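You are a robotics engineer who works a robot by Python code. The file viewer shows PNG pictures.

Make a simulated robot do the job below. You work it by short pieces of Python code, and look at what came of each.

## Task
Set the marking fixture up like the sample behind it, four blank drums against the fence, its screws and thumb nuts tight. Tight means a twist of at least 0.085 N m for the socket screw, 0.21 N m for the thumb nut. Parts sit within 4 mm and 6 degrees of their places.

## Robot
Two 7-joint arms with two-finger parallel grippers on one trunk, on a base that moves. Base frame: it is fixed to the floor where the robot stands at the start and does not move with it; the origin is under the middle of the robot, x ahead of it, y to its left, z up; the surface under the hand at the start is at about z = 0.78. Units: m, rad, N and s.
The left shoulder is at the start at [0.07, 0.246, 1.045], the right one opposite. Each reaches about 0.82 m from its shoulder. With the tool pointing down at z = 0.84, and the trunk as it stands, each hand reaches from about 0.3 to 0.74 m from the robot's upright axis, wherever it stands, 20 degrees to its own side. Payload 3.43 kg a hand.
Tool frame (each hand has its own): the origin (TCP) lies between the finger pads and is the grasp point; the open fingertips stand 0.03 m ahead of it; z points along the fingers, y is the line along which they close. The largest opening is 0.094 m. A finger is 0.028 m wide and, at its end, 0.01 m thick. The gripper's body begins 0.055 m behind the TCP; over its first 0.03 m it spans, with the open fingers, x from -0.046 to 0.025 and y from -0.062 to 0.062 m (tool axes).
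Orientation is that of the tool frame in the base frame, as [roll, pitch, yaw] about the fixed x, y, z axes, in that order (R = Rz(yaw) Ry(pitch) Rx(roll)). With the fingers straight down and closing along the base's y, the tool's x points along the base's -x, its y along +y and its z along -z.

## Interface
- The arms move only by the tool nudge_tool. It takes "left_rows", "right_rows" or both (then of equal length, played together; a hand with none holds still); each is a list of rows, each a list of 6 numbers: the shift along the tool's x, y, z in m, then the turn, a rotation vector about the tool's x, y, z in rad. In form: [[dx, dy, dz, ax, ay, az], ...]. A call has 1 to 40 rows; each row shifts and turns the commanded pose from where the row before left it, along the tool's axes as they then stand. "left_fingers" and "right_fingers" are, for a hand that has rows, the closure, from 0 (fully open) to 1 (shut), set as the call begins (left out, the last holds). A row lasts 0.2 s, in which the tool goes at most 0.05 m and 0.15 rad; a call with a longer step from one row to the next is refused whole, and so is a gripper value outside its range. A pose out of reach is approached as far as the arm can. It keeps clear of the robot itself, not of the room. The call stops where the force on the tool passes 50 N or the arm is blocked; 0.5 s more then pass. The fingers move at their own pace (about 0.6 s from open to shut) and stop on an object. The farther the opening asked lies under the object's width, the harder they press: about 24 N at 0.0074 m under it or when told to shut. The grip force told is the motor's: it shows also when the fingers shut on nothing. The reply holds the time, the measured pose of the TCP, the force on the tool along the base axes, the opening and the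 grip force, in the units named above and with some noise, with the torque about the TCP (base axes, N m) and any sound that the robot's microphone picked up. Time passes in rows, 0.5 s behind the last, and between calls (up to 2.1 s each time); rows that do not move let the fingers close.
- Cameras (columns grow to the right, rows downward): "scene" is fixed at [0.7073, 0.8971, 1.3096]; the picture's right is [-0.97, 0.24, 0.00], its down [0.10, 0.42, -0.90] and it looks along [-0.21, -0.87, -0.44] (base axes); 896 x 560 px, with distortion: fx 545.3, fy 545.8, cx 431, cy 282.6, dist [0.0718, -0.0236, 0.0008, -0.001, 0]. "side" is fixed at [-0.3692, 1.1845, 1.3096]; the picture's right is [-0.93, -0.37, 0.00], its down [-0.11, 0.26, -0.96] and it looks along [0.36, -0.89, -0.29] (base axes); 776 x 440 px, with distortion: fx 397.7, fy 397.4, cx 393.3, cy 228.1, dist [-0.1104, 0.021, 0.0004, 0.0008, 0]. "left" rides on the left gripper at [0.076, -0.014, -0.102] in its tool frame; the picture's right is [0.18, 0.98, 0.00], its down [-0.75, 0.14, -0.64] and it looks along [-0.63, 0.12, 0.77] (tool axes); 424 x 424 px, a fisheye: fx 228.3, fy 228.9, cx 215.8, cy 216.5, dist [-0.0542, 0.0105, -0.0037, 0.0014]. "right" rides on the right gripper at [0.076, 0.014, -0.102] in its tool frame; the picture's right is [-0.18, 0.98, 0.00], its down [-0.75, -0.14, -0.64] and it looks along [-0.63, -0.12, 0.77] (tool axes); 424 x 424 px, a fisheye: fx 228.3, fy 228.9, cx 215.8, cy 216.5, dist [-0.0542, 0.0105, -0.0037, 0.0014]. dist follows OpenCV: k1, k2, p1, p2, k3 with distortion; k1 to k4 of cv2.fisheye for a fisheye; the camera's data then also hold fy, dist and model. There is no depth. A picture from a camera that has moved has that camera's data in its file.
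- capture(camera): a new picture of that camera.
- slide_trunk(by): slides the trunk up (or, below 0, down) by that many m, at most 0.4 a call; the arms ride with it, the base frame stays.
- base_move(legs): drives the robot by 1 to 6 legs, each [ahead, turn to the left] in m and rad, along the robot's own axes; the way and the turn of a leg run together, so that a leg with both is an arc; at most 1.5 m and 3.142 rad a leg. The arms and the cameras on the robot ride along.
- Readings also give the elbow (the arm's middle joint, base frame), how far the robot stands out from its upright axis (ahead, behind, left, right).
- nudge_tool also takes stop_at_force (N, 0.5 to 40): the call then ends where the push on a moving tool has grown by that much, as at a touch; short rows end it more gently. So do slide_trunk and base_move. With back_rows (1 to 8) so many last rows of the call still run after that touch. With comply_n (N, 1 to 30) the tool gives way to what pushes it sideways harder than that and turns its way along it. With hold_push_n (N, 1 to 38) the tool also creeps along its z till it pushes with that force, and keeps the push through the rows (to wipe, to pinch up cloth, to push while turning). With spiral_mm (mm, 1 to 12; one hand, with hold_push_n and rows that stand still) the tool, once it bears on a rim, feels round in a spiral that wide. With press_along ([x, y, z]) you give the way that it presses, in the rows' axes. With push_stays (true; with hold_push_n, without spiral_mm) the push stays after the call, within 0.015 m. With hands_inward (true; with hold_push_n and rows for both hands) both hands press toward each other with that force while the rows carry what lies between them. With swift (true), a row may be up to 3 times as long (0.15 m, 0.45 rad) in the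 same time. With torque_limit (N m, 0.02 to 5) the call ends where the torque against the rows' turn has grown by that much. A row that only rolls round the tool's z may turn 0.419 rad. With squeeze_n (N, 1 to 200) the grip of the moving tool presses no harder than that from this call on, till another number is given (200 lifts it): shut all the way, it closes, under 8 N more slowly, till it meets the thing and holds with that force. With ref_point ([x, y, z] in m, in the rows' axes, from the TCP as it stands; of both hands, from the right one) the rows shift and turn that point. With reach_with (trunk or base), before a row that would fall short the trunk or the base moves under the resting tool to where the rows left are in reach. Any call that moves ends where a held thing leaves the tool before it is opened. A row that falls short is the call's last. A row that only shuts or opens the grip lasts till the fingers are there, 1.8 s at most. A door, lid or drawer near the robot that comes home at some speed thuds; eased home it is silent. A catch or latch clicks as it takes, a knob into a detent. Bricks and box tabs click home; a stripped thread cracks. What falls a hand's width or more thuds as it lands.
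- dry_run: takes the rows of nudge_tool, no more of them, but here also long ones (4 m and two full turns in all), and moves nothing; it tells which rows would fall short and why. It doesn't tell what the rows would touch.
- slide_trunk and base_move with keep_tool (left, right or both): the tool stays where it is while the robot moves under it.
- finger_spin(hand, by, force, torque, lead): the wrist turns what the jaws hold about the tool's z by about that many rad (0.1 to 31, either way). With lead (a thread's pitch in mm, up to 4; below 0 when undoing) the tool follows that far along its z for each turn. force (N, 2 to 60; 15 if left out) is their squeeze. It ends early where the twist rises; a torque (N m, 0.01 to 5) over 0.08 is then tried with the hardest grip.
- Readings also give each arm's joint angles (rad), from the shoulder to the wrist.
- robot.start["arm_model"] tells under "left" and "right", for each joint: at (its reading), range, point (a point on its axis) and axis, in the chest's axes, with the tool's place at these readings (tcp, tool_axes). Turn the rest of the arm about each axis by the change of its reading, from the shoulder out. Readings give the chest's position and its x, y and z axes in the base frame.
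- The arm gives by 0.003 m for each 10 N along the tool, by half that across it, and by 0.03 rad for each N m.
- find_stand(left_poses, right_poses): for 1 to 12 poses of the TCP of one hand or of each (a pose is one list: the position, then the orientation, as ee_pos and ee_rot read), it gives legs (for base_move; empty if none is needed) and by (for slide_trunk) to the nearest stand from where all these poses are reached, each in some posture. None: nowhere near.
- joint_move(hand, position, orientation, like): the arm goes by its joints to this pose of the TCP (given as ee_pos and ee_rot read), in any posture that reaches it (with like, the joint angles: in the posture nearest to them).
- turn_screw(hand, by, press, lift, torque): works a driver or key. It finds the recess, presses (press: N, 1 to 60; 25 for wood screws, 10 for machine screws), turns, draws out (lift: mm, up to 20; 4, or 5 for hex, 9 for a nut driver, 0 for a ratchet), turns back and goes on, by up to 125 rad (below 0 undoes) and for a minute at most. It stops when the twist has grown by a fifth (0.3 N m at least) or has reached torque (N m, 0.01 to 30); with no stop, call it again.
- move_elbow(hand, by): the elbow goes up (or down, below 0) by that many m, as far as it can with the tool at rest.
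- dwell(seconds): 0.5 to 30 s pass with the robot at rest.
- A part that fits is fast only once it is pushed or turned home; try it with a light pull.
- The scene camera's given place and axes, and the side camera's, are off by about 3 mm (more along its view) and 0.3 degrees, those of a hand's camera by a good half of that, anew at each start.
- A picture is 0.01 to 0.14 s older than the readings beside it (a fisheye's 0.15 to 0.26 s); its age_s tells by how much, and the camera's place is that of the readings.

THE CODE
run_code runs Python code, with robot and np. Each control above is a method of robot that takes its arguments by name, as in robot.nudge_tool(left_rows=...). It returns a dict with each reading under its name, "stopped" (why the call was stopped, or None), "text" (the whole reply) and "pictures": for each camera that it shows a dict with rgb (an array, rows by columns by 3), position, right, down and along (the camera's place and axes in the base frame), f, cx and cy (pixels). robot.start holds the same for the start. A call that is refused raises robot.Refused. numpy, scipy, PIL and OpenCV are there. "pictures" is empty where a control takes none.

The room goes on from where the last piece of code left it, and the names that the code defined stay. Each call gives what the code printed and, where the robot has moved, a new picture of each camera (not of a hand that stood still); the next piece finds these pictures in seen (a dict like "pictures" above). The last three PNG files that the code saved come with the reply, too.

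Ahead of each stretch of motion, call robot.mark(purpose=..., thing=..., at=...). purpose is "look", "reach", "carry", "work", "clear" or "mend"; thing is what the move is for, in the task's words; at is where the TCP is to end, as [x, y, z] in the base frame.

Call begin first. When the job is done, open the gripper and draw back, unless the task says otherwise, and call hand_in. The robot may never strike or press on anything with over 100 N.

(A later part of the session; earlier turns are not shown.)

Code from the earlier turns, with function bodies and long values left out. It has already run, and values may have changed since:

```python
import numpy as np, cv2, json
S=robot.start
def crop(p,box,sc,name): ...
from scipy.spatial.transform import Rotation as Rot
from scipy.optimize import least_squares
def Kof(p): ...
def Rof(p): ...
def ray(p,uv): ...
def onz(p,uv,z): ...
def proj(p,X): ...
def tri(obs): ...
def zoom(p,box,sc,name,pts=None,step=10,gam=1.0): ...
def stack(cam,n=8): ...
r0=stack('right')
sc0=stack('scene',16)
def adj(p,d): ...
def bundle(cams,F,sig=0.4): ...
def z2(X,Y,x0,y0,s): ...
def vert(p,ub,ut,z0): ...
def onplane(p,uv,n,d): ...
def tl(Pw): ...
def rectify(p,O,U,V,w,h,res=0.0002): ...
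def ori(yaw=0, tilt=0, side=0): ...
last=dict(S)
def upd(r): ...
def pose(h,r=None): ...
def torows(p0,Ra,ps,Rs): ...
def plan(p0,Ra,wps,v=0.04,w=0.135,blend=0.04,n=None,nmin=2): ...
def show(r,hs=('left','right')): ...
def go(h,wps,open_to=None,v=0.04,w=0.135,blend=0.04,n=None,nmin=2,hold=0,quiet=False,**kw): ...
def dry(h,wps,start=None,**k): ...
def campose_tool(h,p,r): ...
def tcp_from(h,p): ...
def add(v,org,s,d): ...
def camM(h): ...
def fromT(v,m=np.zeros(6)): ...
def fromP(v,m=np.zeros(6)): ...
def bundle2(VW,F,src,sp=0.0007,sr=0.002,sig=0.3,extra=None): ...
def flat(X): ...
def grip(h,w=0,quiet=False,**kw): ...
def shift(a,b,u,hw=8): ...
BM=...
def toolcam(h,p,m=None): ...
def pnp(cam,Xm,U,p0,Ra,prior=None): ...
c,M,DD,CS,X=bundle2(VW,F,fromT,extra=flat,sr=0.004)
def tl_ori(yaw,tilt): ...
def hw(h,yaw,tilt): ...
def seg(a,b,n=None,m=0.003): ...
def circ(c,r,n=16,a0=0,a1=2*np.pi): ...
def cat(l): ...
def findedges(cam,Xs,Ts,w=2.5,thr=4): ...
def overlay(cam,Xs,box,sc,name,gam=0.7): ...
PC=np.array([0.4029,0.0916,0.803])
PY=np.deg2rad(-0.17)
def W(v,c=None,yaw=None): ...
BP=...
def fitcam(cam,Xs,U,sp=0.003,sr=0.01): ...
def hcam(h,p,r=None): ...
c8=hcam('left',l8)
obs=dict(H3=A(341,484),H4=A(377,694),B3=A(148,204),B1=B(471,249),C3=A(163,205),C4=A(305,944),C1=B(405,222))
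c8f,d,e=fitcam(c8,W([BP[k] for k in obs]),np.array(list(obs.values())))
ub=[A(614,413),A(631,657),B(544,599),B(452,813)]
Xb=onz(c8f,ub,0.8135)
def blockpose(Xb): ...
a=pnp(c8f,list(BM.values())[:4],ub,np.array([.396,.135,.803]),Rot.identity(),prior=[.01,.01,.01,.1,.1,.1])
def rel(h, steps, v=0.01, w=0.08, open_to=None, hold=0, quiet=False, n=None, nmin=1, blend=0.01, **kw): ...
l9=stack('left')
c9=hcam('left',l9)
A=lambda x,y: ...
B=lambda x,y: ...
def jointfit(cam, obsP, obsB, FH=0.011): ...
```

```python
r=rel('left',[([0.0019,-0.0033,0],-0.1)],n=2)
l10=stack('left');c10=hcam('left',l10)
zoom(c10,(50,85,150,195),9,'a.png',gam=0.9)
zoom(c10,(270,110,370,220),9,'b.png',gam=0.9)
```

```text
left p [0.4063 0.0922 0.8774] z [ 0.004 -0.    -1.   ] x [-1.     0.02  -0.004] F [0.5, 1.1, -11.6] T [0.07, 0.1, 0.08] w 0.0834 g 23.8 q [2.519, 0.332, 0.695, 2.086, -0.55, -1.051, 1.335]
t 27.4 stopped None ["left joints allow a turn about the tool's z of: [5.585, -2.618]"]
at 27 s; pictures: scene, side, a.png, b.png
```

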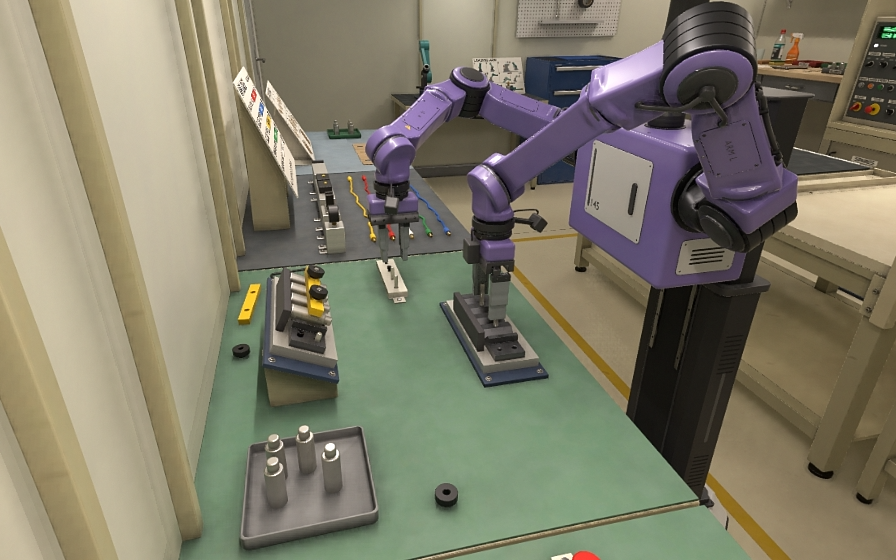

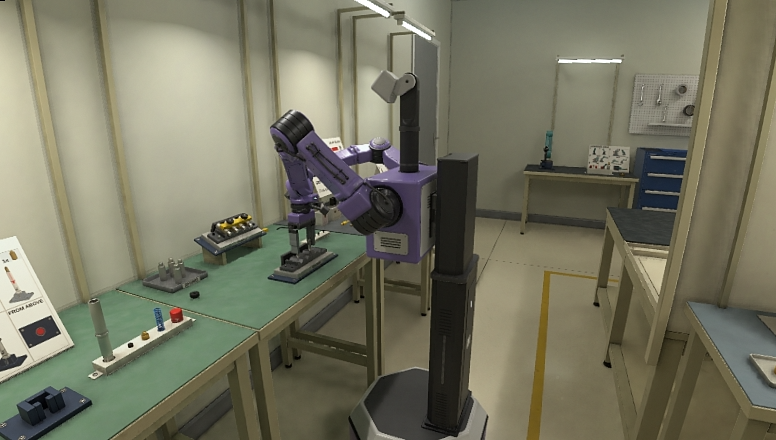

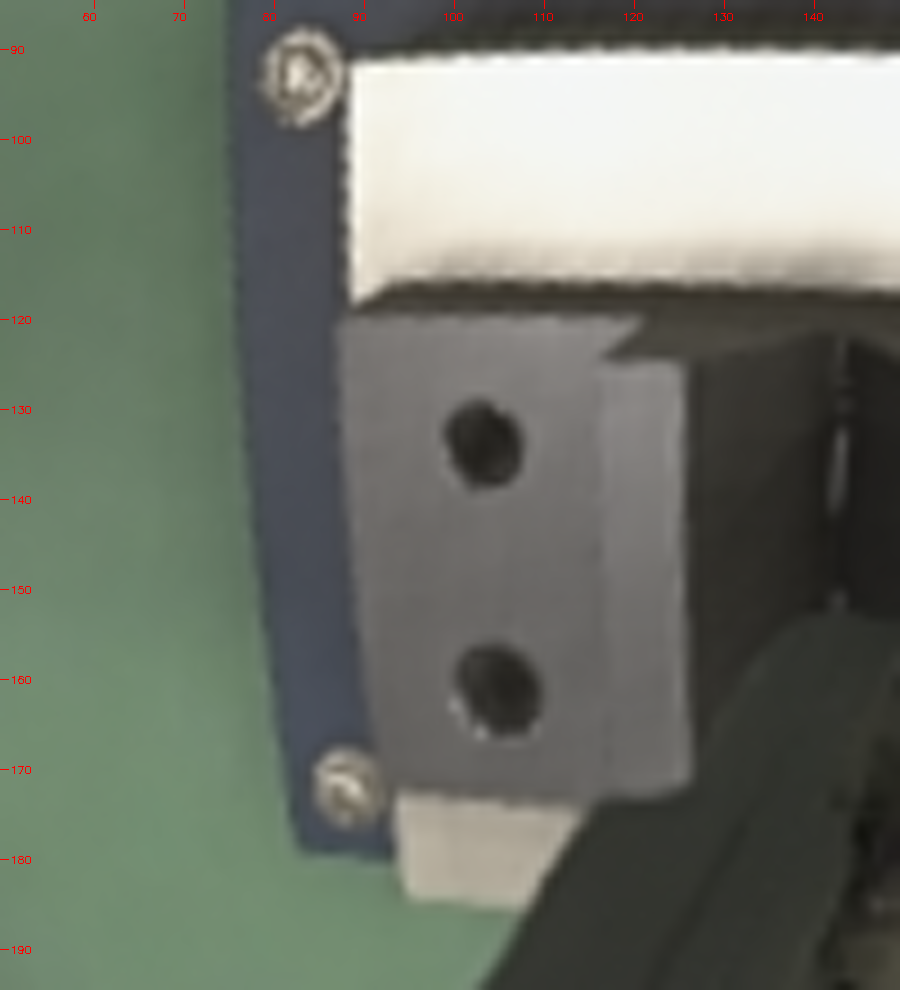

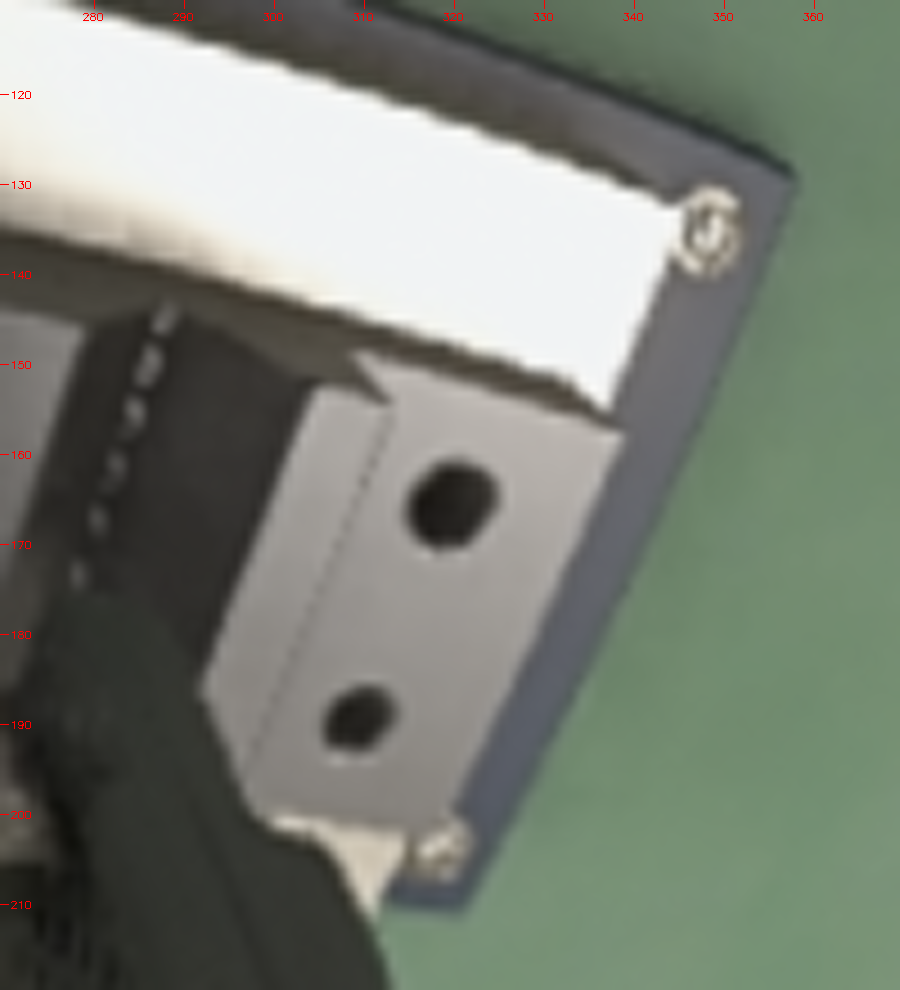

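```python
A=lambda x,y:z2(x,y,50,85,9)
x10,c10f=jointfit(c10,dict(B3=A(302,78),B4=A(347,787),C4=A(407,899),C3=A(347,62),B1=B(707,231),B2=B(437,847),C1=B(682,209)),
 dict(V2=A(484,445),V1=A(498,691),c2=A(339,318),V4=B(451,505),V3=B(360,719),c4=B(625,433),b2=A(392,282),b4=B(574,385)))
def edgeoff(cam,a,b,nrm,w=2.5):
    Xs,Ts=seg(W(a),W(b));U,n,ok=findedges(cam,Xs,Ts,w)
    Pw=onz(cam,U[ok],Xs[0,2]);d=(Pw-Xs[ok])@W(nrm,np.zeros(3))*1000;return np.round([np.median(d),d.std(),ok.mean()],2)
def report(cam,fh=0.0105):
    for nm,a,b,nr in[('plate front -y',[-.048,-.11,0],[-.048,-.06,0],[1,0,0]),('plate front +y',[-.048,.06,0],[-.048,.11,0],[1,0,0]),
      ('blk foot front -y',[-.026,-.105,0],[-.026,-.06,0],[1,0,0]),('blk foot front +y',[-.026,.06,0],[-.026,.105,0],[1,0,0]),
      ('blk top front -y',[-.026,-.108,fh],[-.026,-.08,fh],[1,0,0]),('blk top front +y',[-.026,.08,fh],[-.026,.108,fh],[1,0,0]),
      ('blk top back -y',[.026,-.108,fh],[.026,-.08,fh],[1,0,0]),('blk top back +y',[.026,.085,fh],[.026,.108,fh],[1,0,0]),
      ('plate back -y',[.048,-.113,0],[.048,-.09,0],[1,0,0]),
      ('plate end -y',[-.048,-.113,0],[-.027,-.113,0],[0,1,0]),('plate end +y',[-.048,.113,0],[-.027,.113,0],[0,1,0]),
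      ('blk end -y',[-.026,-.1085,fh],[.02,-.1085,fh],[0,1,0]),('blk end +y',[-.026,.1085,fh],[.02,.1085,fh],[0,1,0])]:
        print(nm,edgeoff(cam,a,b,nr))
report(c10f)
```

```text
block dx,dy mm [0.4619 0.3681] yaw deg 0.24711767107558125 sd [0.2002 0.1892 0.0737] dims [ 0.0595  0.1043 -0.281  -0.9009] cam [-0.0017  0.0017 -0.0013  0.0016  0.0019 -0.0019]
[-0.4 -0.   0.  -0.1  0.2  0.2  0.4 -0.2  0.1  0.2 -0.1 -0.  -0.2 -0.2 -0.1 -0.1  0.2 -0.1 -0.1 -0.   0.2  0.1  0.   0.3 -0.4 -0.1 -0.1  0.1  0.3 -0.1]
plate front -y [0.26 0.1  1.  ]
plate front +y [0.   0.17 1.  ]
blk foot front -y [0.82 0.07 1.  ]
blk foot front +y [0.28 0.13 1.  ]
blk top front -y [-1.34  0.71  0.22]
blk top front +y [0.46 0.99 0.33]
blk top back -y [1.28 0.44 1.  ]
blk top back +y [0.57 0.84 1.  ]
plate back -y [-0.49  0.16  0.71]
plate end -y [-0.11  0.1   1.  ]
plate end +y [0.92 0.28 1.  ]
blk end -y [-0.43  0.15  1.  ]
blk end +y [1.03 0.13 1.  ]
at 27 s; pictures: none, as the robot has not moved
```

```python
r=rel('left',[([-0.0007,-0.0001,0],-0.3)],n=1)
l11=stack('left');c11=hcam('left',l11)
obsP10=dict(B3=A(302,78),B4=A(347,787),C4=A(407,899),C3=A(347,62),B1=B(707,231),B2=B(437,847),C1=B(682,209))
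obsB10=dict(V2=A(484,445),V1=A(498,691),c2=A(339,318),V4=B(451,505),V3=B(360,719),c4=B(625,433),b2=A(392,282),b4=B(574,385))
def track(obs,a,b,hw=4): return {k:np.array(u)+shift(a,b,u,hw)[0] for k,u in obs.items()}
x11,c11f=jointfit(c11,track(obsP10,l10,l11),track(obsB10,l10,l11));report(c11f)
```

```text
left p [0.4063 0.0922 0.8774] z [ 0.006 -0.001 -1.   ] x [-1.     0.02  -0.006] F [-0.9, 0.8, -11.9] T [-0.14, 0.11, 0.01] w 0.0832 g 23.5 q [2.519, 0.332, 0.695, 2.084, -0.55, -1.051, 1.335]
t 27.7 stopped None ["left joints allow a turn about the tool's z of: [5.585, -2.618]"]
block dx,dy mm [ 1.1252 -0.2056] yaw deg 0.21735868305092562 sd [0.2002 0.1891 0.0738] dims [ 0.1869 -0.143  -0.178  -0.9292] cam [-0.0007  0.0012 -0.0009  0.0005  0.0045 -0.002 ]
[-0.4  0.  -0.1 -0.2  0.2  0.2  0.4 -0.1  0.1  0.2 -0.1 -0.1 -0.2 -0.2  0.2 -0.1  0.5 -0.6 -0.3  0.2  0.4  0.4  0.2  0.7 -0.6 -0.4 -0.5  0.2 -0.1 -0.3]
plate front -y [0.17 0.07 1.  ]
plate front +y [0.09 0.12 1.  ]
blk foot front -y [1.57 0.15 1.  ]
blk foot front +y [0.95 0.12 1.  ]
blk top front -y [-1.56  0.32  1.  ]
blk top front +y [-2.17  0.58  0.78]
blk top back -y [1.96 0.51 1.  ]
blk top back +y [1.04 0.7  0.71]
plate back -y [-0.25  0.21  0.71]
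plate end -y [-0.11  0.22  1.  ]
plate end +y [0.7  0.43 1.  ]
blk end -y [-1.22  0.16  1.  ]
blk end +y [0.23 0.1  1.  ]
at 28 s; pictures: scene, side
```

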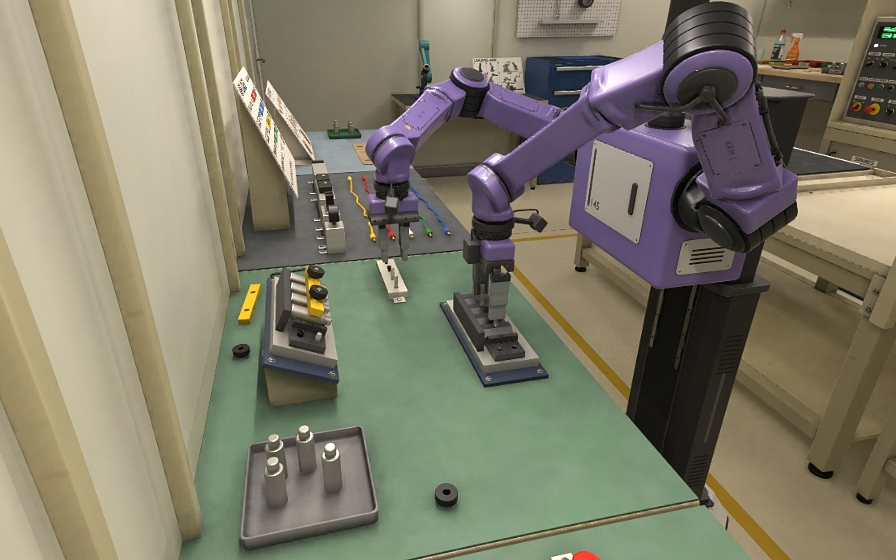

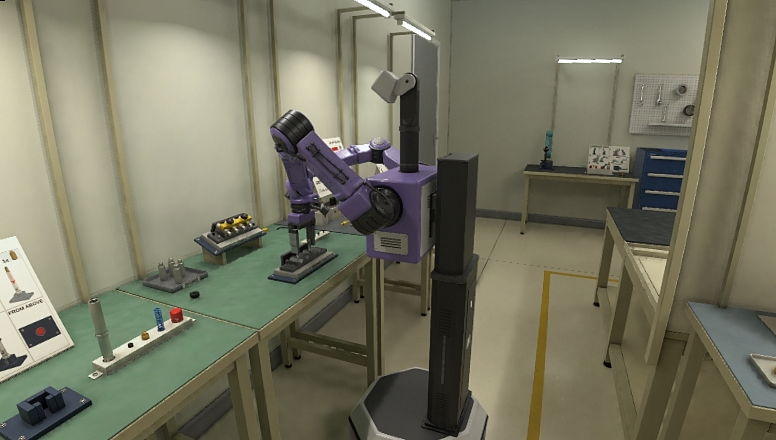

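```python
def settle(s=0.6,hs=('left','right')):
    r=upd(robot.dwell(seconds=s)); show(r,hs); return r
r=settle()
l12=stack('left');c12=hcam('left',l12)
x12,c12f=jointfit(c12,track(obsP10,l10,l12),track(obsB10,l10,l12));report(c12f)
```

```text
left p [0.406  0.0919 0.8775] z [ 0.006 -0.001 -1.   ] x [-1.     0.022 -0.006] F [-0.1, 0.8, -10.7] T [0.04, 0.08, -0.02] w 0.0832 g 24.0 q [2.519, 0.33, 0.695, 2.086, -0.55, -1.051, 1.335]
right p [ 0.5345 -0.1234  0.8868] z [-0.003  0.002 -1.   ] x [-0.002  1.     0.002] F [-1.1, 0.1, 0.4] T [-0.06, 0.01, 0.01] w 0.0297 g 0.1 q [2.016, 0.525, 1.084, 1.588, 1.492, 1.588, -1.124]
t 28.3 stopped None []
block dx,dy mm [ 0.9383 -0.4033] yaw deg 0.14472448330455961 sd [0.2001 0.1891 0.0738] dims [ 0.0935 -0.2688 -0.1265 -0.8306] cam [-0.0008  0.0013 -0.0012 -0.0003  0.0033 -0.0011]
[-0.4 -0.2 -0.  -0.1  0.2  0.2  0.4  0.   0.   0.1  0.1 -0.  -0.3 -0.1  0.2 -0.2  0.6 -0.5 -0.4  0.2  0.5  0.3  0.3  0.7 -0.7 -0.4 -0.5  0.1 -0.  -0.3]
plate front -y [0.   0.11 1.  ]
plate front +y [0.   0.11 1.  ]
blk foot front -y [1.28 0.18 1.  ]
blk foot front +y [0.77 0.12 1.  ]
blk top front -y [-1.9   0.31  1.  ]
blk top front +y [-1.52  0.7   0.33]
blk top back -y [1.5  0.48 1.  ]
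blk top back +y [1.09 0.85 0.86]
plate back -y [-0.37  0.21  0.71]
plate end -y [0.  0.1 1. ]
plate end +y [0.93 0.41 1.  ]
blk end -y [-1.41  0.17  1.  ]
blk end +y [-0.23  0.1   1.  ]
at 28 s; pictures: scene, side
```

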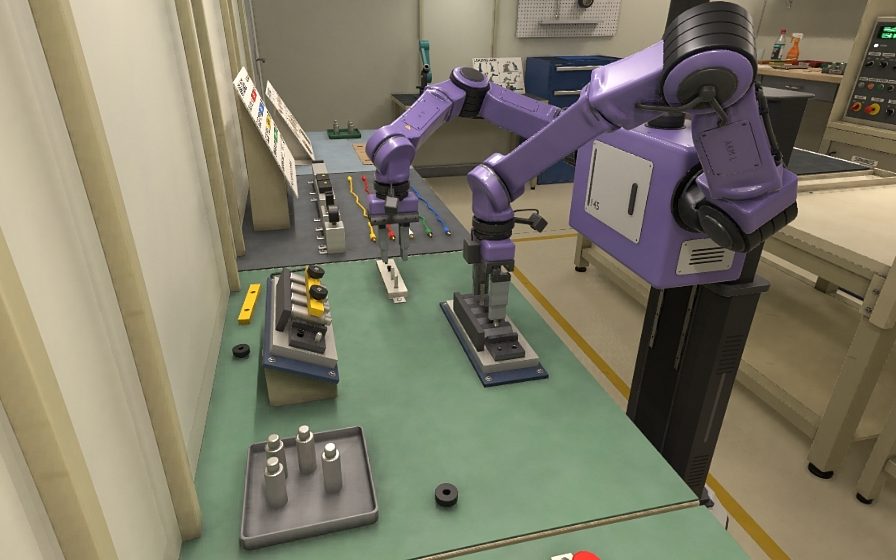

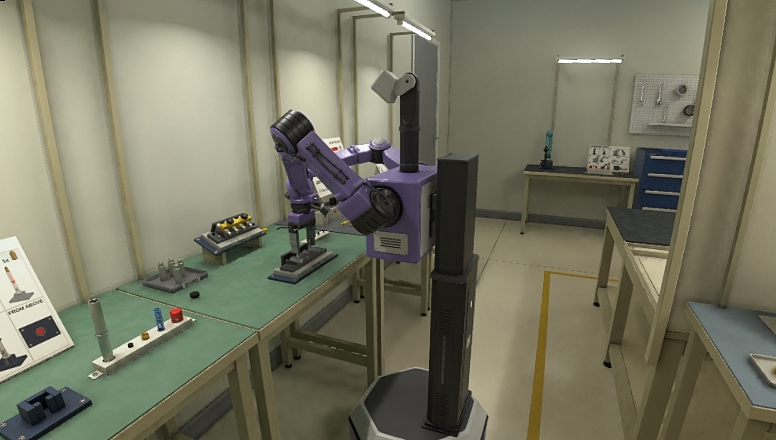

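```python
def edgefit(cam,model,x0,prior,iters=3,w=(2.5,1.5,1.2),campri=(0.003,0.01),verbose=True):
    x=np.r_[np.zeros(6),x0].astype(float);pr=np.r_[[campri[0]]*3,[campri[1]]*3,prior];xi=x.copy()
    for it in range(iters):
        Xs,Ts=model(x[6:]);U,n,ok=findedges(adj(cam,x[:6]),Xs,Ts,w[min(it,len(w)-1)])
        def f(x):
            Xs,_=model(x[6:]);e=((proj(adj(cam,x[:6]),Xs).reshape(-1,2)-U)*n).sum(1)[ok]
            return np.r_[e/0.25,(x-xi)/pr]
        s=least_squares(f,x,loss='cauchy',x_scale=0.002);x=s.x
    e=s.fun[:ok.sum()]*.25
    if verbose: print('n',ok.sum(),'/',len(ok),'mad px',np.median(abs(e)).round(2),'cam',x[:6],'par mm',x[6:]*1000)
    return x[6:],adj(cam,x[:6]),U[ok]
def mdl(p):
    dx,dy,ya,fh,hl,hw_,pl,pw,bl,bw,rb,rs=p
    P=[seg([-pw,-pl,0],[-pw,pl,0],m=.006),seg([-pw,-pl,0],[-.028,-pl,0],8,m=.002),seg([-pw+.006,pl,0],[-.028,pl,0],8,m=.002),seg([pw,-pl,0],[pw,-.09,0],5),
       seg([-bw,-bl,-.0165],[bw,-bl,-.0165],m=.004),seg([-bw,bl,-.0165],[bw,bl,-.0165],m=.004)]
    Bk=[seg([-hw_,-hl,0],[-hw_,hl,0],m=.004),seg([-hw_,-hl,fh],[-hw_,-.078,fh]),seg([-hw_,.078,fh],[-hw_,hl,fh]),seg([-hw_,-hl,fh],[hw_,-hl,fh]),seg([-hw_,hl,fh],[hw_,hl,fh]),seg([hw_,-hl+.004,fh],[hw_,-.082,fh]),seg([hw_,.088,fh],[hw_,hl-.004,fh],5),
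        circ([-.013,-.093,fh],rs),circ([.013,.093,fh],rs),circ([.013,-.093,fh],rb),circ([-.013,.093,fh],rb)]
    a,at=cat(P);b,bt=cat(Bk)
    return np.vstack([W(a),W(b,PC+[dx,dy,0],PY+ya)]),np.vstack([at,bt])
p0=[0.0009,-0.0006,0.002,.0105,.1088,.026,.1132,.048,.1385,.053,.0047,.004];pri=[.003,.003,.01,.0005,.001,.0005,.001,.0005,.002,.002,.001,.001]
pp,cf,U=edgefit(c12f,mdl,p0,pri,iters=4)
zoom(l12,(60,75,370,225),4,'a.png',pts=U,gam=0.8)
```

```text
Traceback (most recent call last):
  File "code31", line 22, in <module>
    pp,cf,U=edgefit(c12f,mdl,p0,pri,iters=4)
            ~~~~~~~^^^^^^^^^^^^^^^^^^^^^^^^^
  File "code31", line 9, in edgefit
    s=least_squares(f,x,loss='cauchy',x_scale=0.002);x=s.x
  File "code31", line 7, in f
    Xs,_=model(x[6:]);e=((proj(adj(cam,x[:6]),Xs).reshape(-1,2)-U)*n).sum(1)[ok]
                          ~~~~~~~~~~~~~~~~~~~~~~~~~~~~~~~~~~~~~^~
ValueError: operands could not be broadcast together with shapes (370,2) (368,2)
at 28 s; pictures: none, as the robot has not moved
```

```python
def mdl(p):
    dx,dy,ya,fh,hl,hw_,pl,pw,bl,bw,rb,rs=p
    P=[seg([-pw,-pl,0],[-pw,pl,0],60,m=.006),seg([-pw+.003,-pl,0],[-.028,-pl,0],10,m=.002),seg([-pw+.007,pl,0],[-.028,pl,0],10,m=.002),seg([pw,-pl,0],[pw,-.09,0],5),
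       seg([-bw,-bl,-.0165],[bw,-bl,-.0165],30,m=.004),seg([-bw,bl,-.0165],[bw,bl,-.0165],30,m=.004)]
    Bk=[seg([-hw_,-hl,0],[-hw_,hl,0],60,m=.004),seg([-hw_,-hl,fh],[-hw_,-.078,fh],8),seg([-hw_,.078,fh],[-hw_,hl,fh],8),seg([-hw_,-hl,fh],[hw_,-hl,fh],16),seg([-hw_,hl,fh],[hw_,hl,fh],16),seg([hw_,-hl+.004,fh],[hw_,-.082,fh],8),seg([hw_,.088,fh],[hw_,hl-.004,fh],5),
        circ([-.013,-.093,fh],rs),circ([.013,.093,fh],rs),circ([.013,-.093,fh],rb),circ([-.013,.093,fh],rb)]
    a,at=cat(P);b,bt=cat(Bk)
    return np.vstack([W(a),W(b,PC+[dx,dy,0],PY+ya)]),np.vstack([at,bt])
pp,cf,U=edgefit(c12f,mdl,p0,pri,iters=4)
zoom(l12,(60,75,370,225),4,'a.png',pts=U,gam=0.8)
```

```text
n 319 / 330 mad px 0.1 cam [-0.0012 -0.0021 -0.0003  0.0068 -0.0069  0.0013] par mm [  0.9418  -1.2269   2.4674  11.2579 108.9038  25.924  113.5733  47.8522 139.402   53.0361   4.9234   4.1775]
at 28 s; pictures: a.png
```

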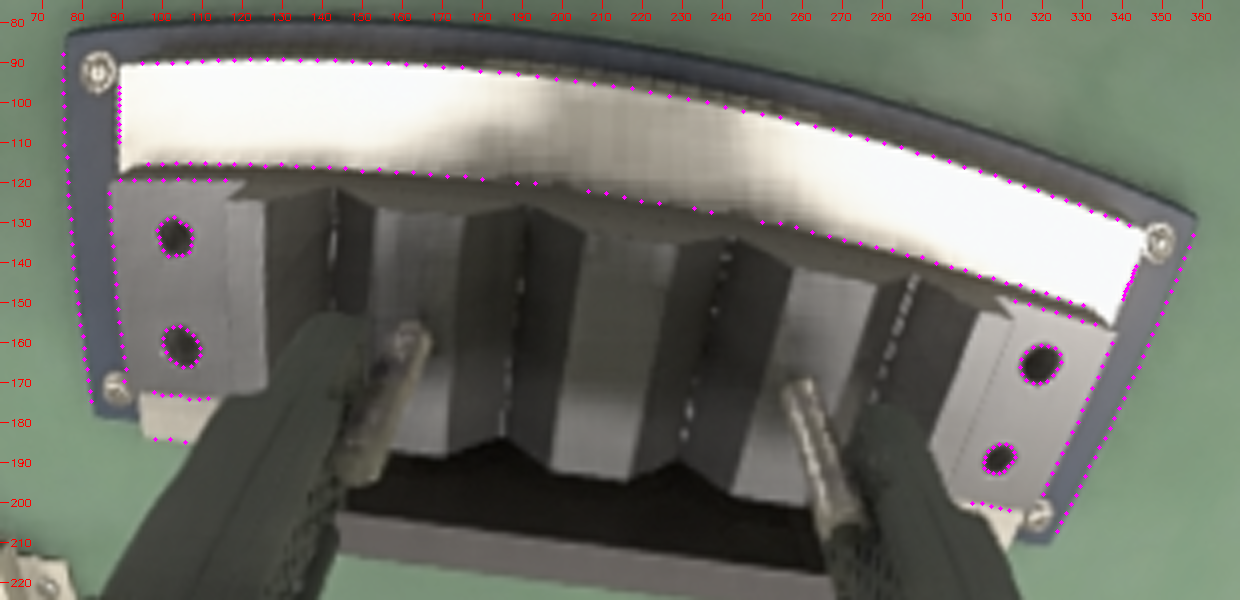

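```python
r=rel('left',[([-0.0012,0.0016,0],-0.15)],n=2,hold=3)
l13=stack('left');c13=hcam('left',l13)
pp,cf,U=edgefit(adj(c13,np.array([-0.001,0,-0.001,0.003,0,0])),mdl,np.r_[0,0,0,pp[3:]],pri,iters=5,w=(3.5,2.5,1.5,1.2))
zoom(l13,(60,75,370,225),4,'a.png',pts=U,gam=0.8)
```

```text
left p [0.4032 0.0945 0.8774] z [ 0.005  0.    -1.   ] x [-1.     0.029 -0.005] F [1.1, -2.0, -10.8] T [0.07, 0.09, 0.01] w 0.0832 g 23.6 q [2.522, 0.339, 0.693, 2.094, -0.555, -1.051, 1.328]
t 29.4 stopped None ["left joints allow a turn about the tool's z of: [5.585, -2.618]"]
n 322 / 330 mad px 0.1 cam [ 0.0003 -0.0009 -0.0002 -0.0002 -0.0041 -0.0024] par mm [ -0.6196   0.35    -5.9089  11.3477 108.8405  25.9007 113.6745  47.6665 139.4383  53.2198   4.9385   4.1889]
at 29 s; pictures: scene, side, a.png
```

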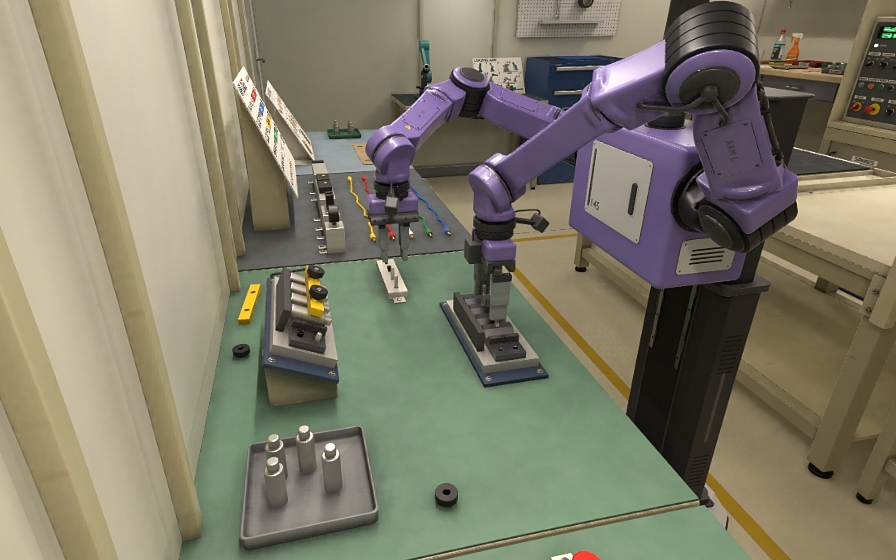

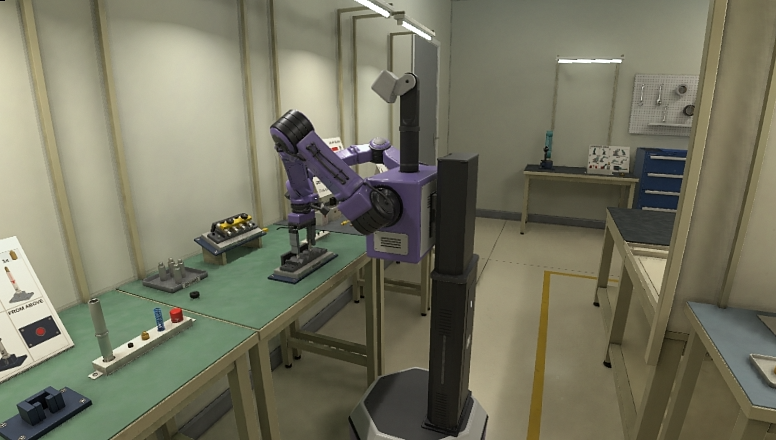

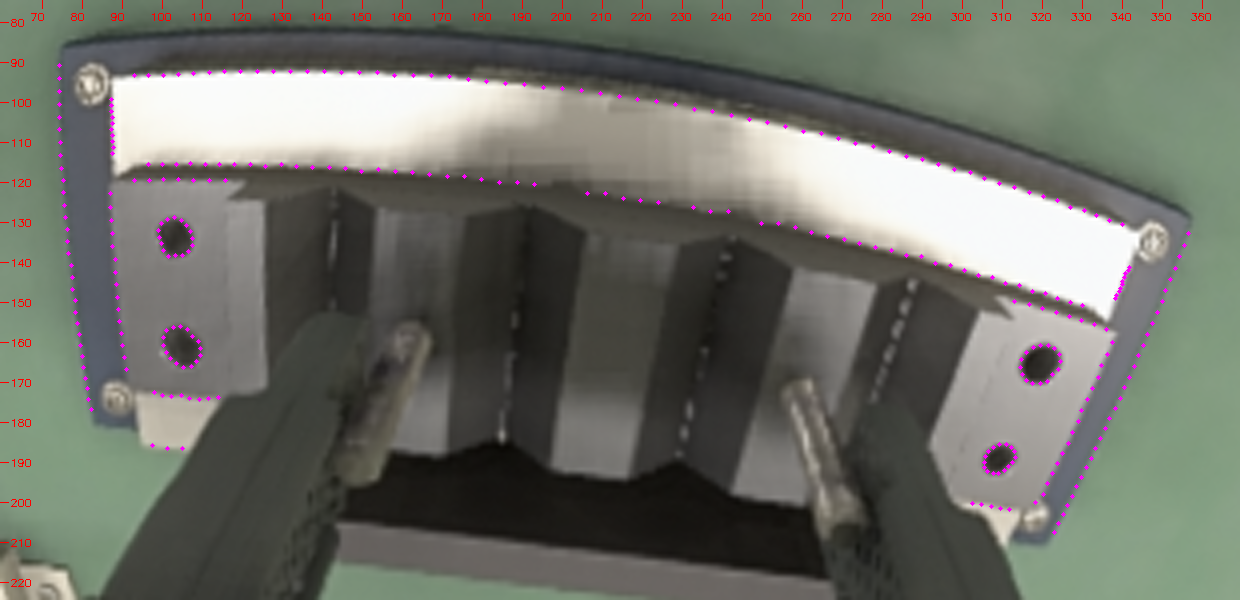

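```python
r=rel('left',[([0.0009,-0.0007,0],0.35),([0,0,-0.004],0)],n=4,hold=3,blend=0.0003,v=0.002,w=0.003)
l14=stack('left');c14=hcam('left',l14)
pp,cf,U=edgefit(adj(c14,np.array([-0.001,0,-0.001,0.003,0,0])),mdl,np.r_[0,0,0,pp[3:]],pri,iters=5,w=(3.5,2.5,1.5,1.2))
```

```text
left p [0.404  0.0933 0.8755] z [ 0.004 -0.001 -1.   ] x [-1.     0.022 -0.004] F [-2.2, 3.5, -0.9] T [0.06, 0.12, -0.06] w 0.0832 g 23.6 q [2.519, 0.332, 0.693, 2.086, -0.55, -1.051, 1.33]
t 30.9 stopped None ["left joints allow a turn about the tool's z of: [5.585, -2.618]"]
n 322 / 330 mad px 0.1 cam [-0.0005 -0.0009  0.0016  0.0028 -0.0058 -0.0024] par mm [ -0.3863  -0.3007  -0.107   11.3957 108.8846  25.9069 113.6683  47.8352 139.4919  53.3113   4.9541   4.1387]
at 31 s; pictures: scene, side
```

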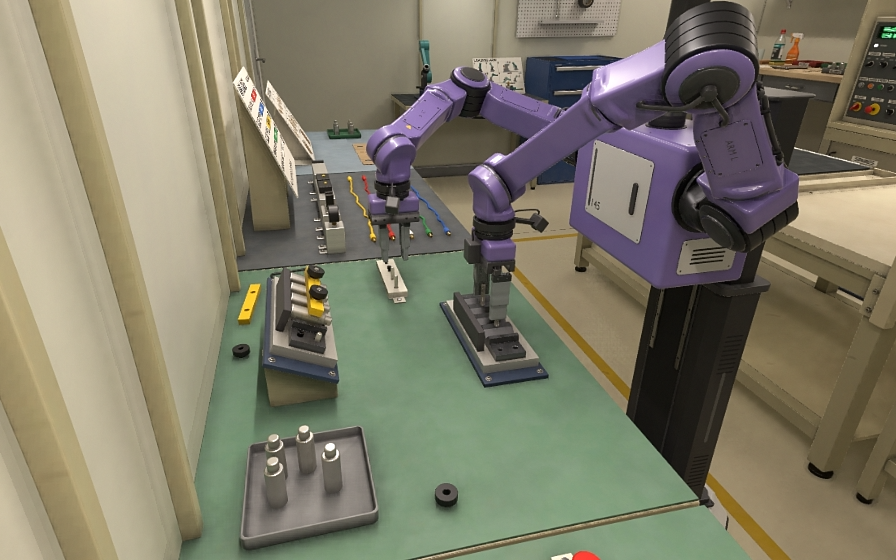

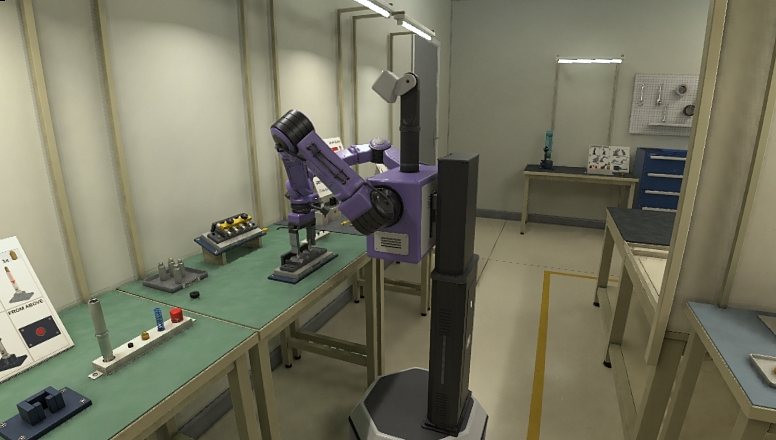

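```python
LOG=[]
def upd(r):
    last.update({k:v for k,v in r.items() if k!='pictures'}); LOG.append({k:v for k,v in r.items() if k!='pictures'}); return r
AM=S['arm_model']
def fk(h,q,chest=None,full=False):
    m=AM[h];R=Rot.identity();t=np.zeros(3);pts=[]
    for i in range(7):
        a=np.array(m['axis'][i]);p=np.array(m['point'][i]);Ri=Rot.from_rotvec(a/np.linalg.norm(a)*(q[i]-m['at'][i]))
        pts.append(R.apply(p)+t);t=t+R.apply(p-Ri.apply(p));R=R*Ri
    cp,cR=chest or (np.array(last['chest position']),Rot.from_matrix(np.array(last['chest axes']).T))
    P=cp+cR.apply(R.apply(m['tcp'])+t);RR=cR*R*Rot.from_matrix(np.array(m['tool_axes']).T)
    return (P,RR,cp+cR.apply(pts)) if full else (P,RR)
for h in('left','right'):
    P,RR=fk(h,last[h+'_joint angles']);print(h,P,pose(h)[0],(RR.inv()*pose(h)[1]).as_rotvec())
CMD={}
def cmd(h): return CMD.get(h) or pose(h)
def go(h,wps,open_to=None,v=0.04,w=0.135,blend=0.04,n=None,nmin=2,hold=0,quiet=False,**kw):
    p0,Ra=cmd(h);rows=plan(p0,Ra,wps,v,w,blend,n,nmin)+[[0.]*6]*hold
    Rl=Ra
    for a,b in wps: Rl=b if b is not None else Rl
    CMD[h]=(np.array(wps[-1][0],float),Rl)
    for i in range(0,len(rows),40):
        a={h+'_rows':rows[i:i+40]}
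        if open_to is not None and i==0: a[h+'_fingers']=float(np.clip(1-open_to/0.094,0,1))
        try: r=upd(robot.nudge_tool(**a,**kw))
        except robot.Refused:
            CMD[h]=(p0,Ra); raise
        if r['stopped'] or 'out of reach' in r['text'] or 'hold_push_n' in kw or 'comply_n' in kw: CMD.pop(h,None)
        if r['stopped']: break
    if not quiet: show(r,(h,))
    return r
def rel(h,steps,v=0.01,w=0.08,n=None,nmin=1,blend=0.01,**kw):
    p,R=cmd(h);wps=[];q,Q=p.copy(),R
    for d,a in steps:
        q=q+np.array(d,float);Q=(Rot.from_euler('z',a,degrees=True) if np.isscalar(a) else Rot.from_rotvec(a))*Q;wps.append((q,Q))
    return go(h,wps,v=v,w=w,n=n,nmin=nmin,blend=blend,**kw)
def dry(h,wps,**k):
    rows=plan(*cmd(h),wps,**k)
    r=robot.dry_run(**{h+'_rows':rows}); print(len(rows),r['text']); return r
robot.mark(purpose='clear',thing='V-block of the marking fixture',at=[0.44,0.40,0.96])
r=grip('left',0.094)
r=go('left',[([0.404,0.094,0.96],None),([0.44,0.40,0.96],ori(0))],hold=2)
l15=stack('left');r2=stack('right')
```

```text
left [0.4055 0.0938 0.8787] [0.404  0.0933 0.8755] [ 0.0014  0.0009 -0.0015]
right [ 0.5351 -0.1234  0.8894] [ 0.5325 -0.1239  0.8876] [-0.0009  0.0009 -0.0009]
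left p [0.4046 0.0931 0.8777] z [ 0.006 -0.001 -1.   ] x [-1.     0.022 -0.006] F [-0.5, -0.3, -0.2] T [0.01, -0.02, -0.03] w 0.0943 g 0.2 q [2.52, 0.333, 0.693, 2.086, -0.55, -1.049, 1.328]
t 31.5 stopped None ["left joints allow a turn about the tool's z of: [5.585, -2.618]"]
left p [0.4389 0.3999 0.9596] z [ 0.003  0.003 -1.   ] x [-1.     0.002 -0.003] F [0.2, -0.8, -0.6] T [0.02, -0.02, 0.02] w 0.0943 g 0.0 q [2.672, 1.342, 0.661, 1.902, -0.628, -2.056, 1.157]
t 34.6 stopped None ["left joints allow a turn about the tool's z of: [4.189, -1.92]"]
at 35 s; pictures: scene, left, side
```

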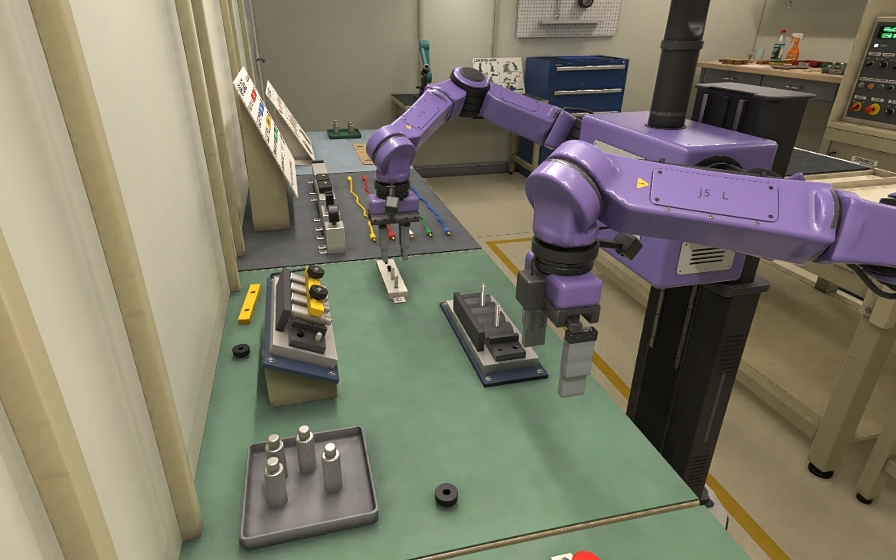

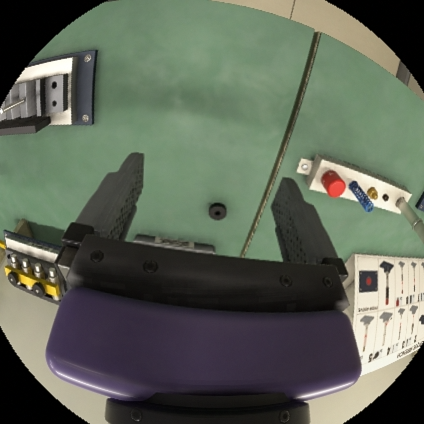

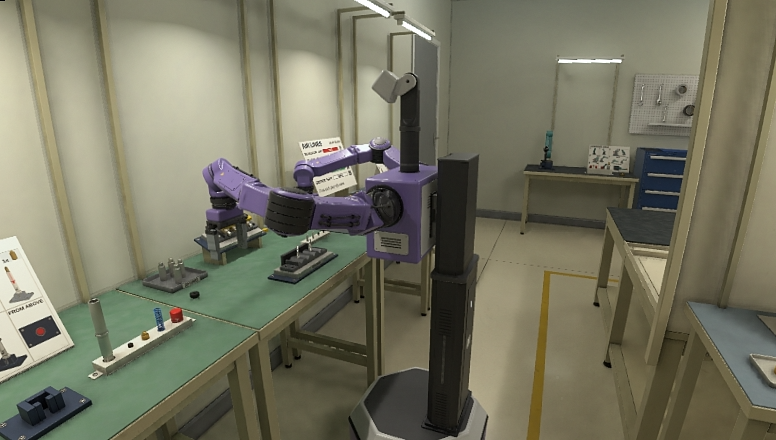

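```python
sc=CS['sc']
RS=Rot.from_euler('y',-25,degrees=True)
SCn=X['SB1']*.5+X['SB2']*.5-RS.apply([0,.1293,-.0154])
def SW(v): return SCn+RS.apply(v)
print(SCn,np.degrees(np.arctan2(*(X['SB2']-X['SB1'])[[2,0]])),SW([0,.038,.0665]),X['SN1'])
pts=[SW([-.013,.093,z]) for z in(.0113,.0163,.0213,.0263,.0313)]+[SW([.013,.093,z]) for z in(.0113,.0163)]+[SW([-.026,.1089,.0113]),SW([.026,.1089,.0113]),SW([-.048,.1135,0]),SW([.048,.1135,0])]
zoom(sc0,(265,300,345,365),14,'a.png',pts=proj(sc,pts),gam=0.6,step=5)
zoom(r2,(180,115,260,260),9,'b.png')
zoom(l15,(0,200,80,310),9,'c.png',gam=0.7)
```

```text
[0.7225 0.0932 0.873 ] 26.065420020510334 [0.6944 0.1312 0.9333] [0.6945 0.1295 0.9318]
at 35 s; pictures: a.png, b.png, c.png
```

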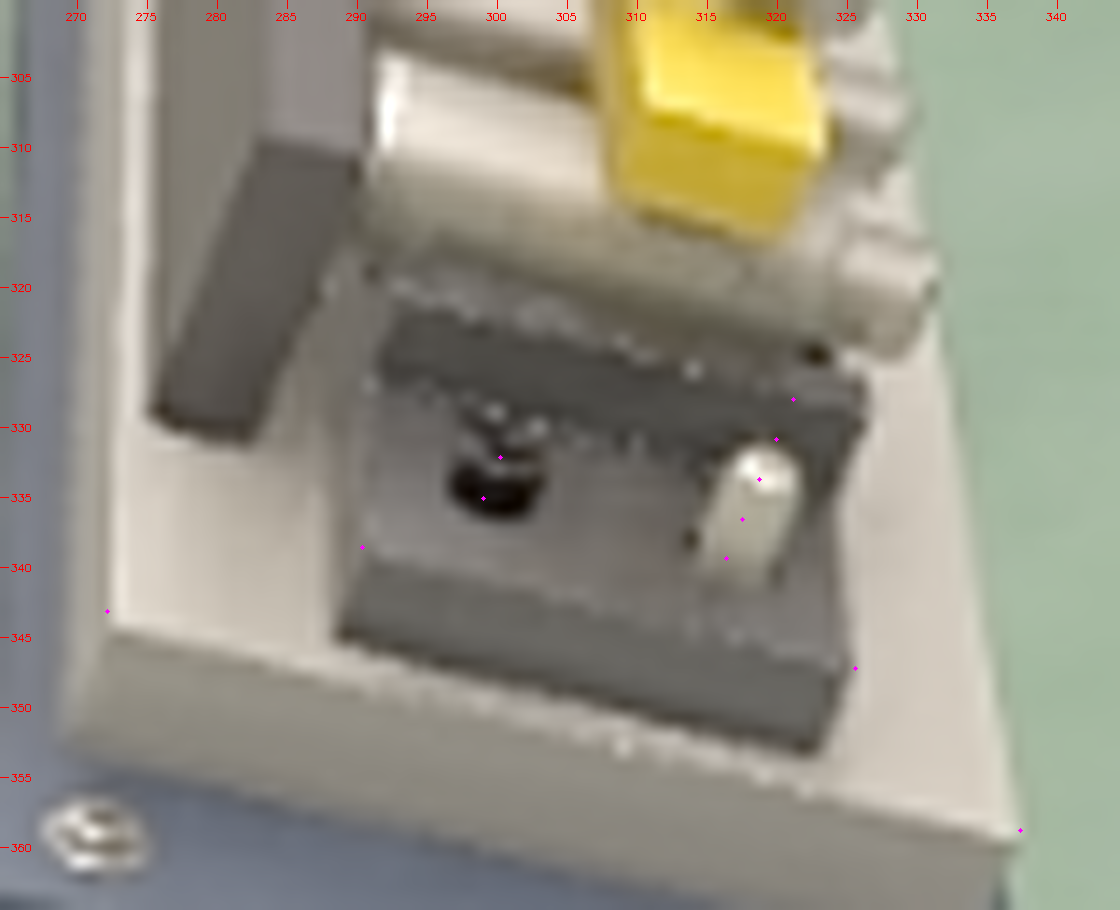

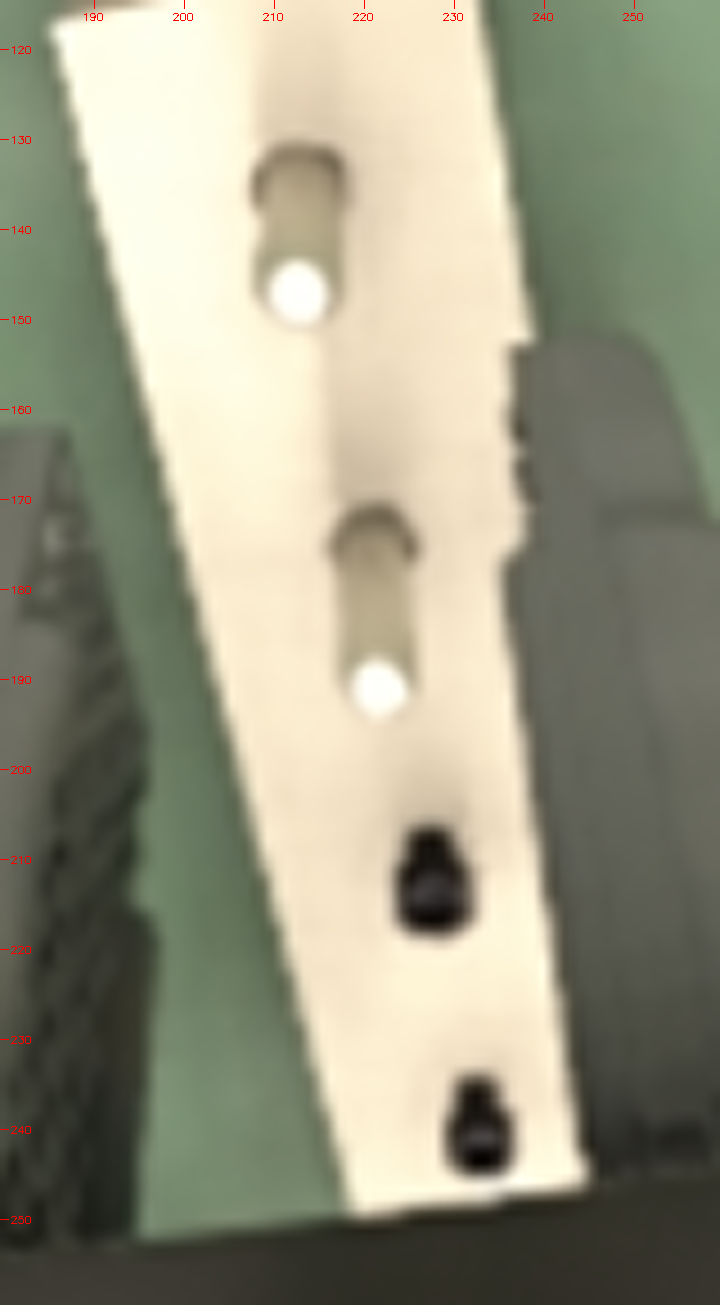

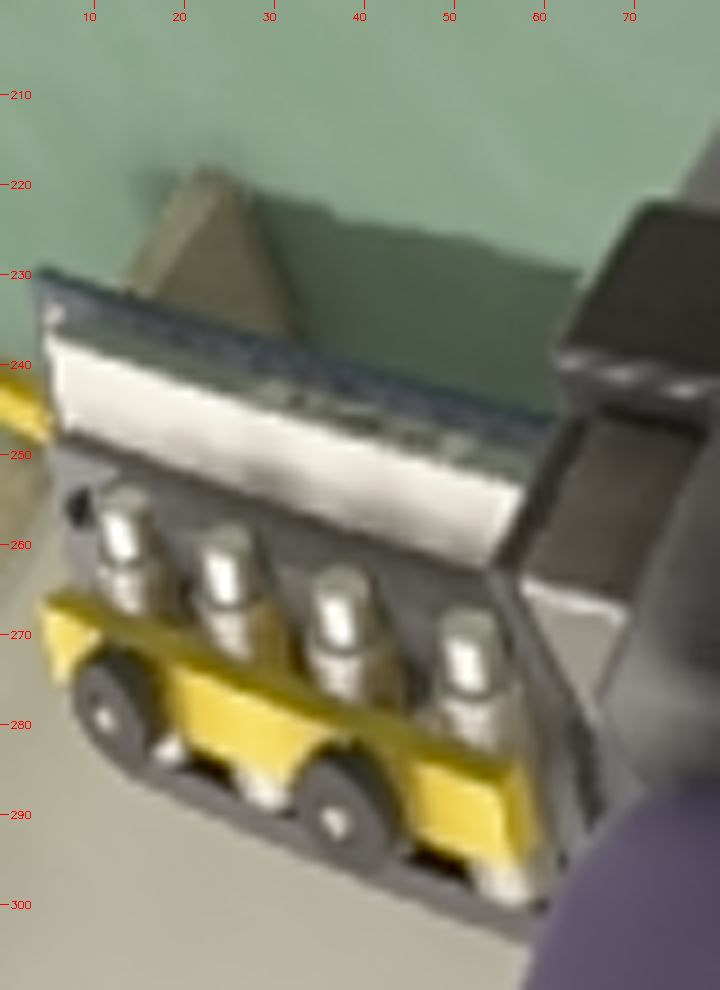

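```python
def fingerpts(w):
    P=[]
    for s in(1,-1):
        for z in np.arange(-0.04,0.031,0.005):
            t=0.010 if z>0 else 0.015
            P+=[[.014,s*w/2,z],[.014,s*(w/2+t),z],[-.014,s*w/2,z]]
    return np.array(P)
zoom(r2,(120,135,310,265),7,'a.png',pts=proj(toolcam('right',r2),fingerpts(0.0297)),gam=0.6)
zoom(r0,(60,130,380,275),4,'b.png',pts=proj(toolcam('right',r0),fingerpts(0.094)),gam=0.6)
zoom(l15,(50,135,370,290),4,'c.png',pts=proj(toolcam('left',l15),fingerpts(0.094)),gam=0.6)
```

```text
at 35 s; pictures: a.png, b.png, c.png
```

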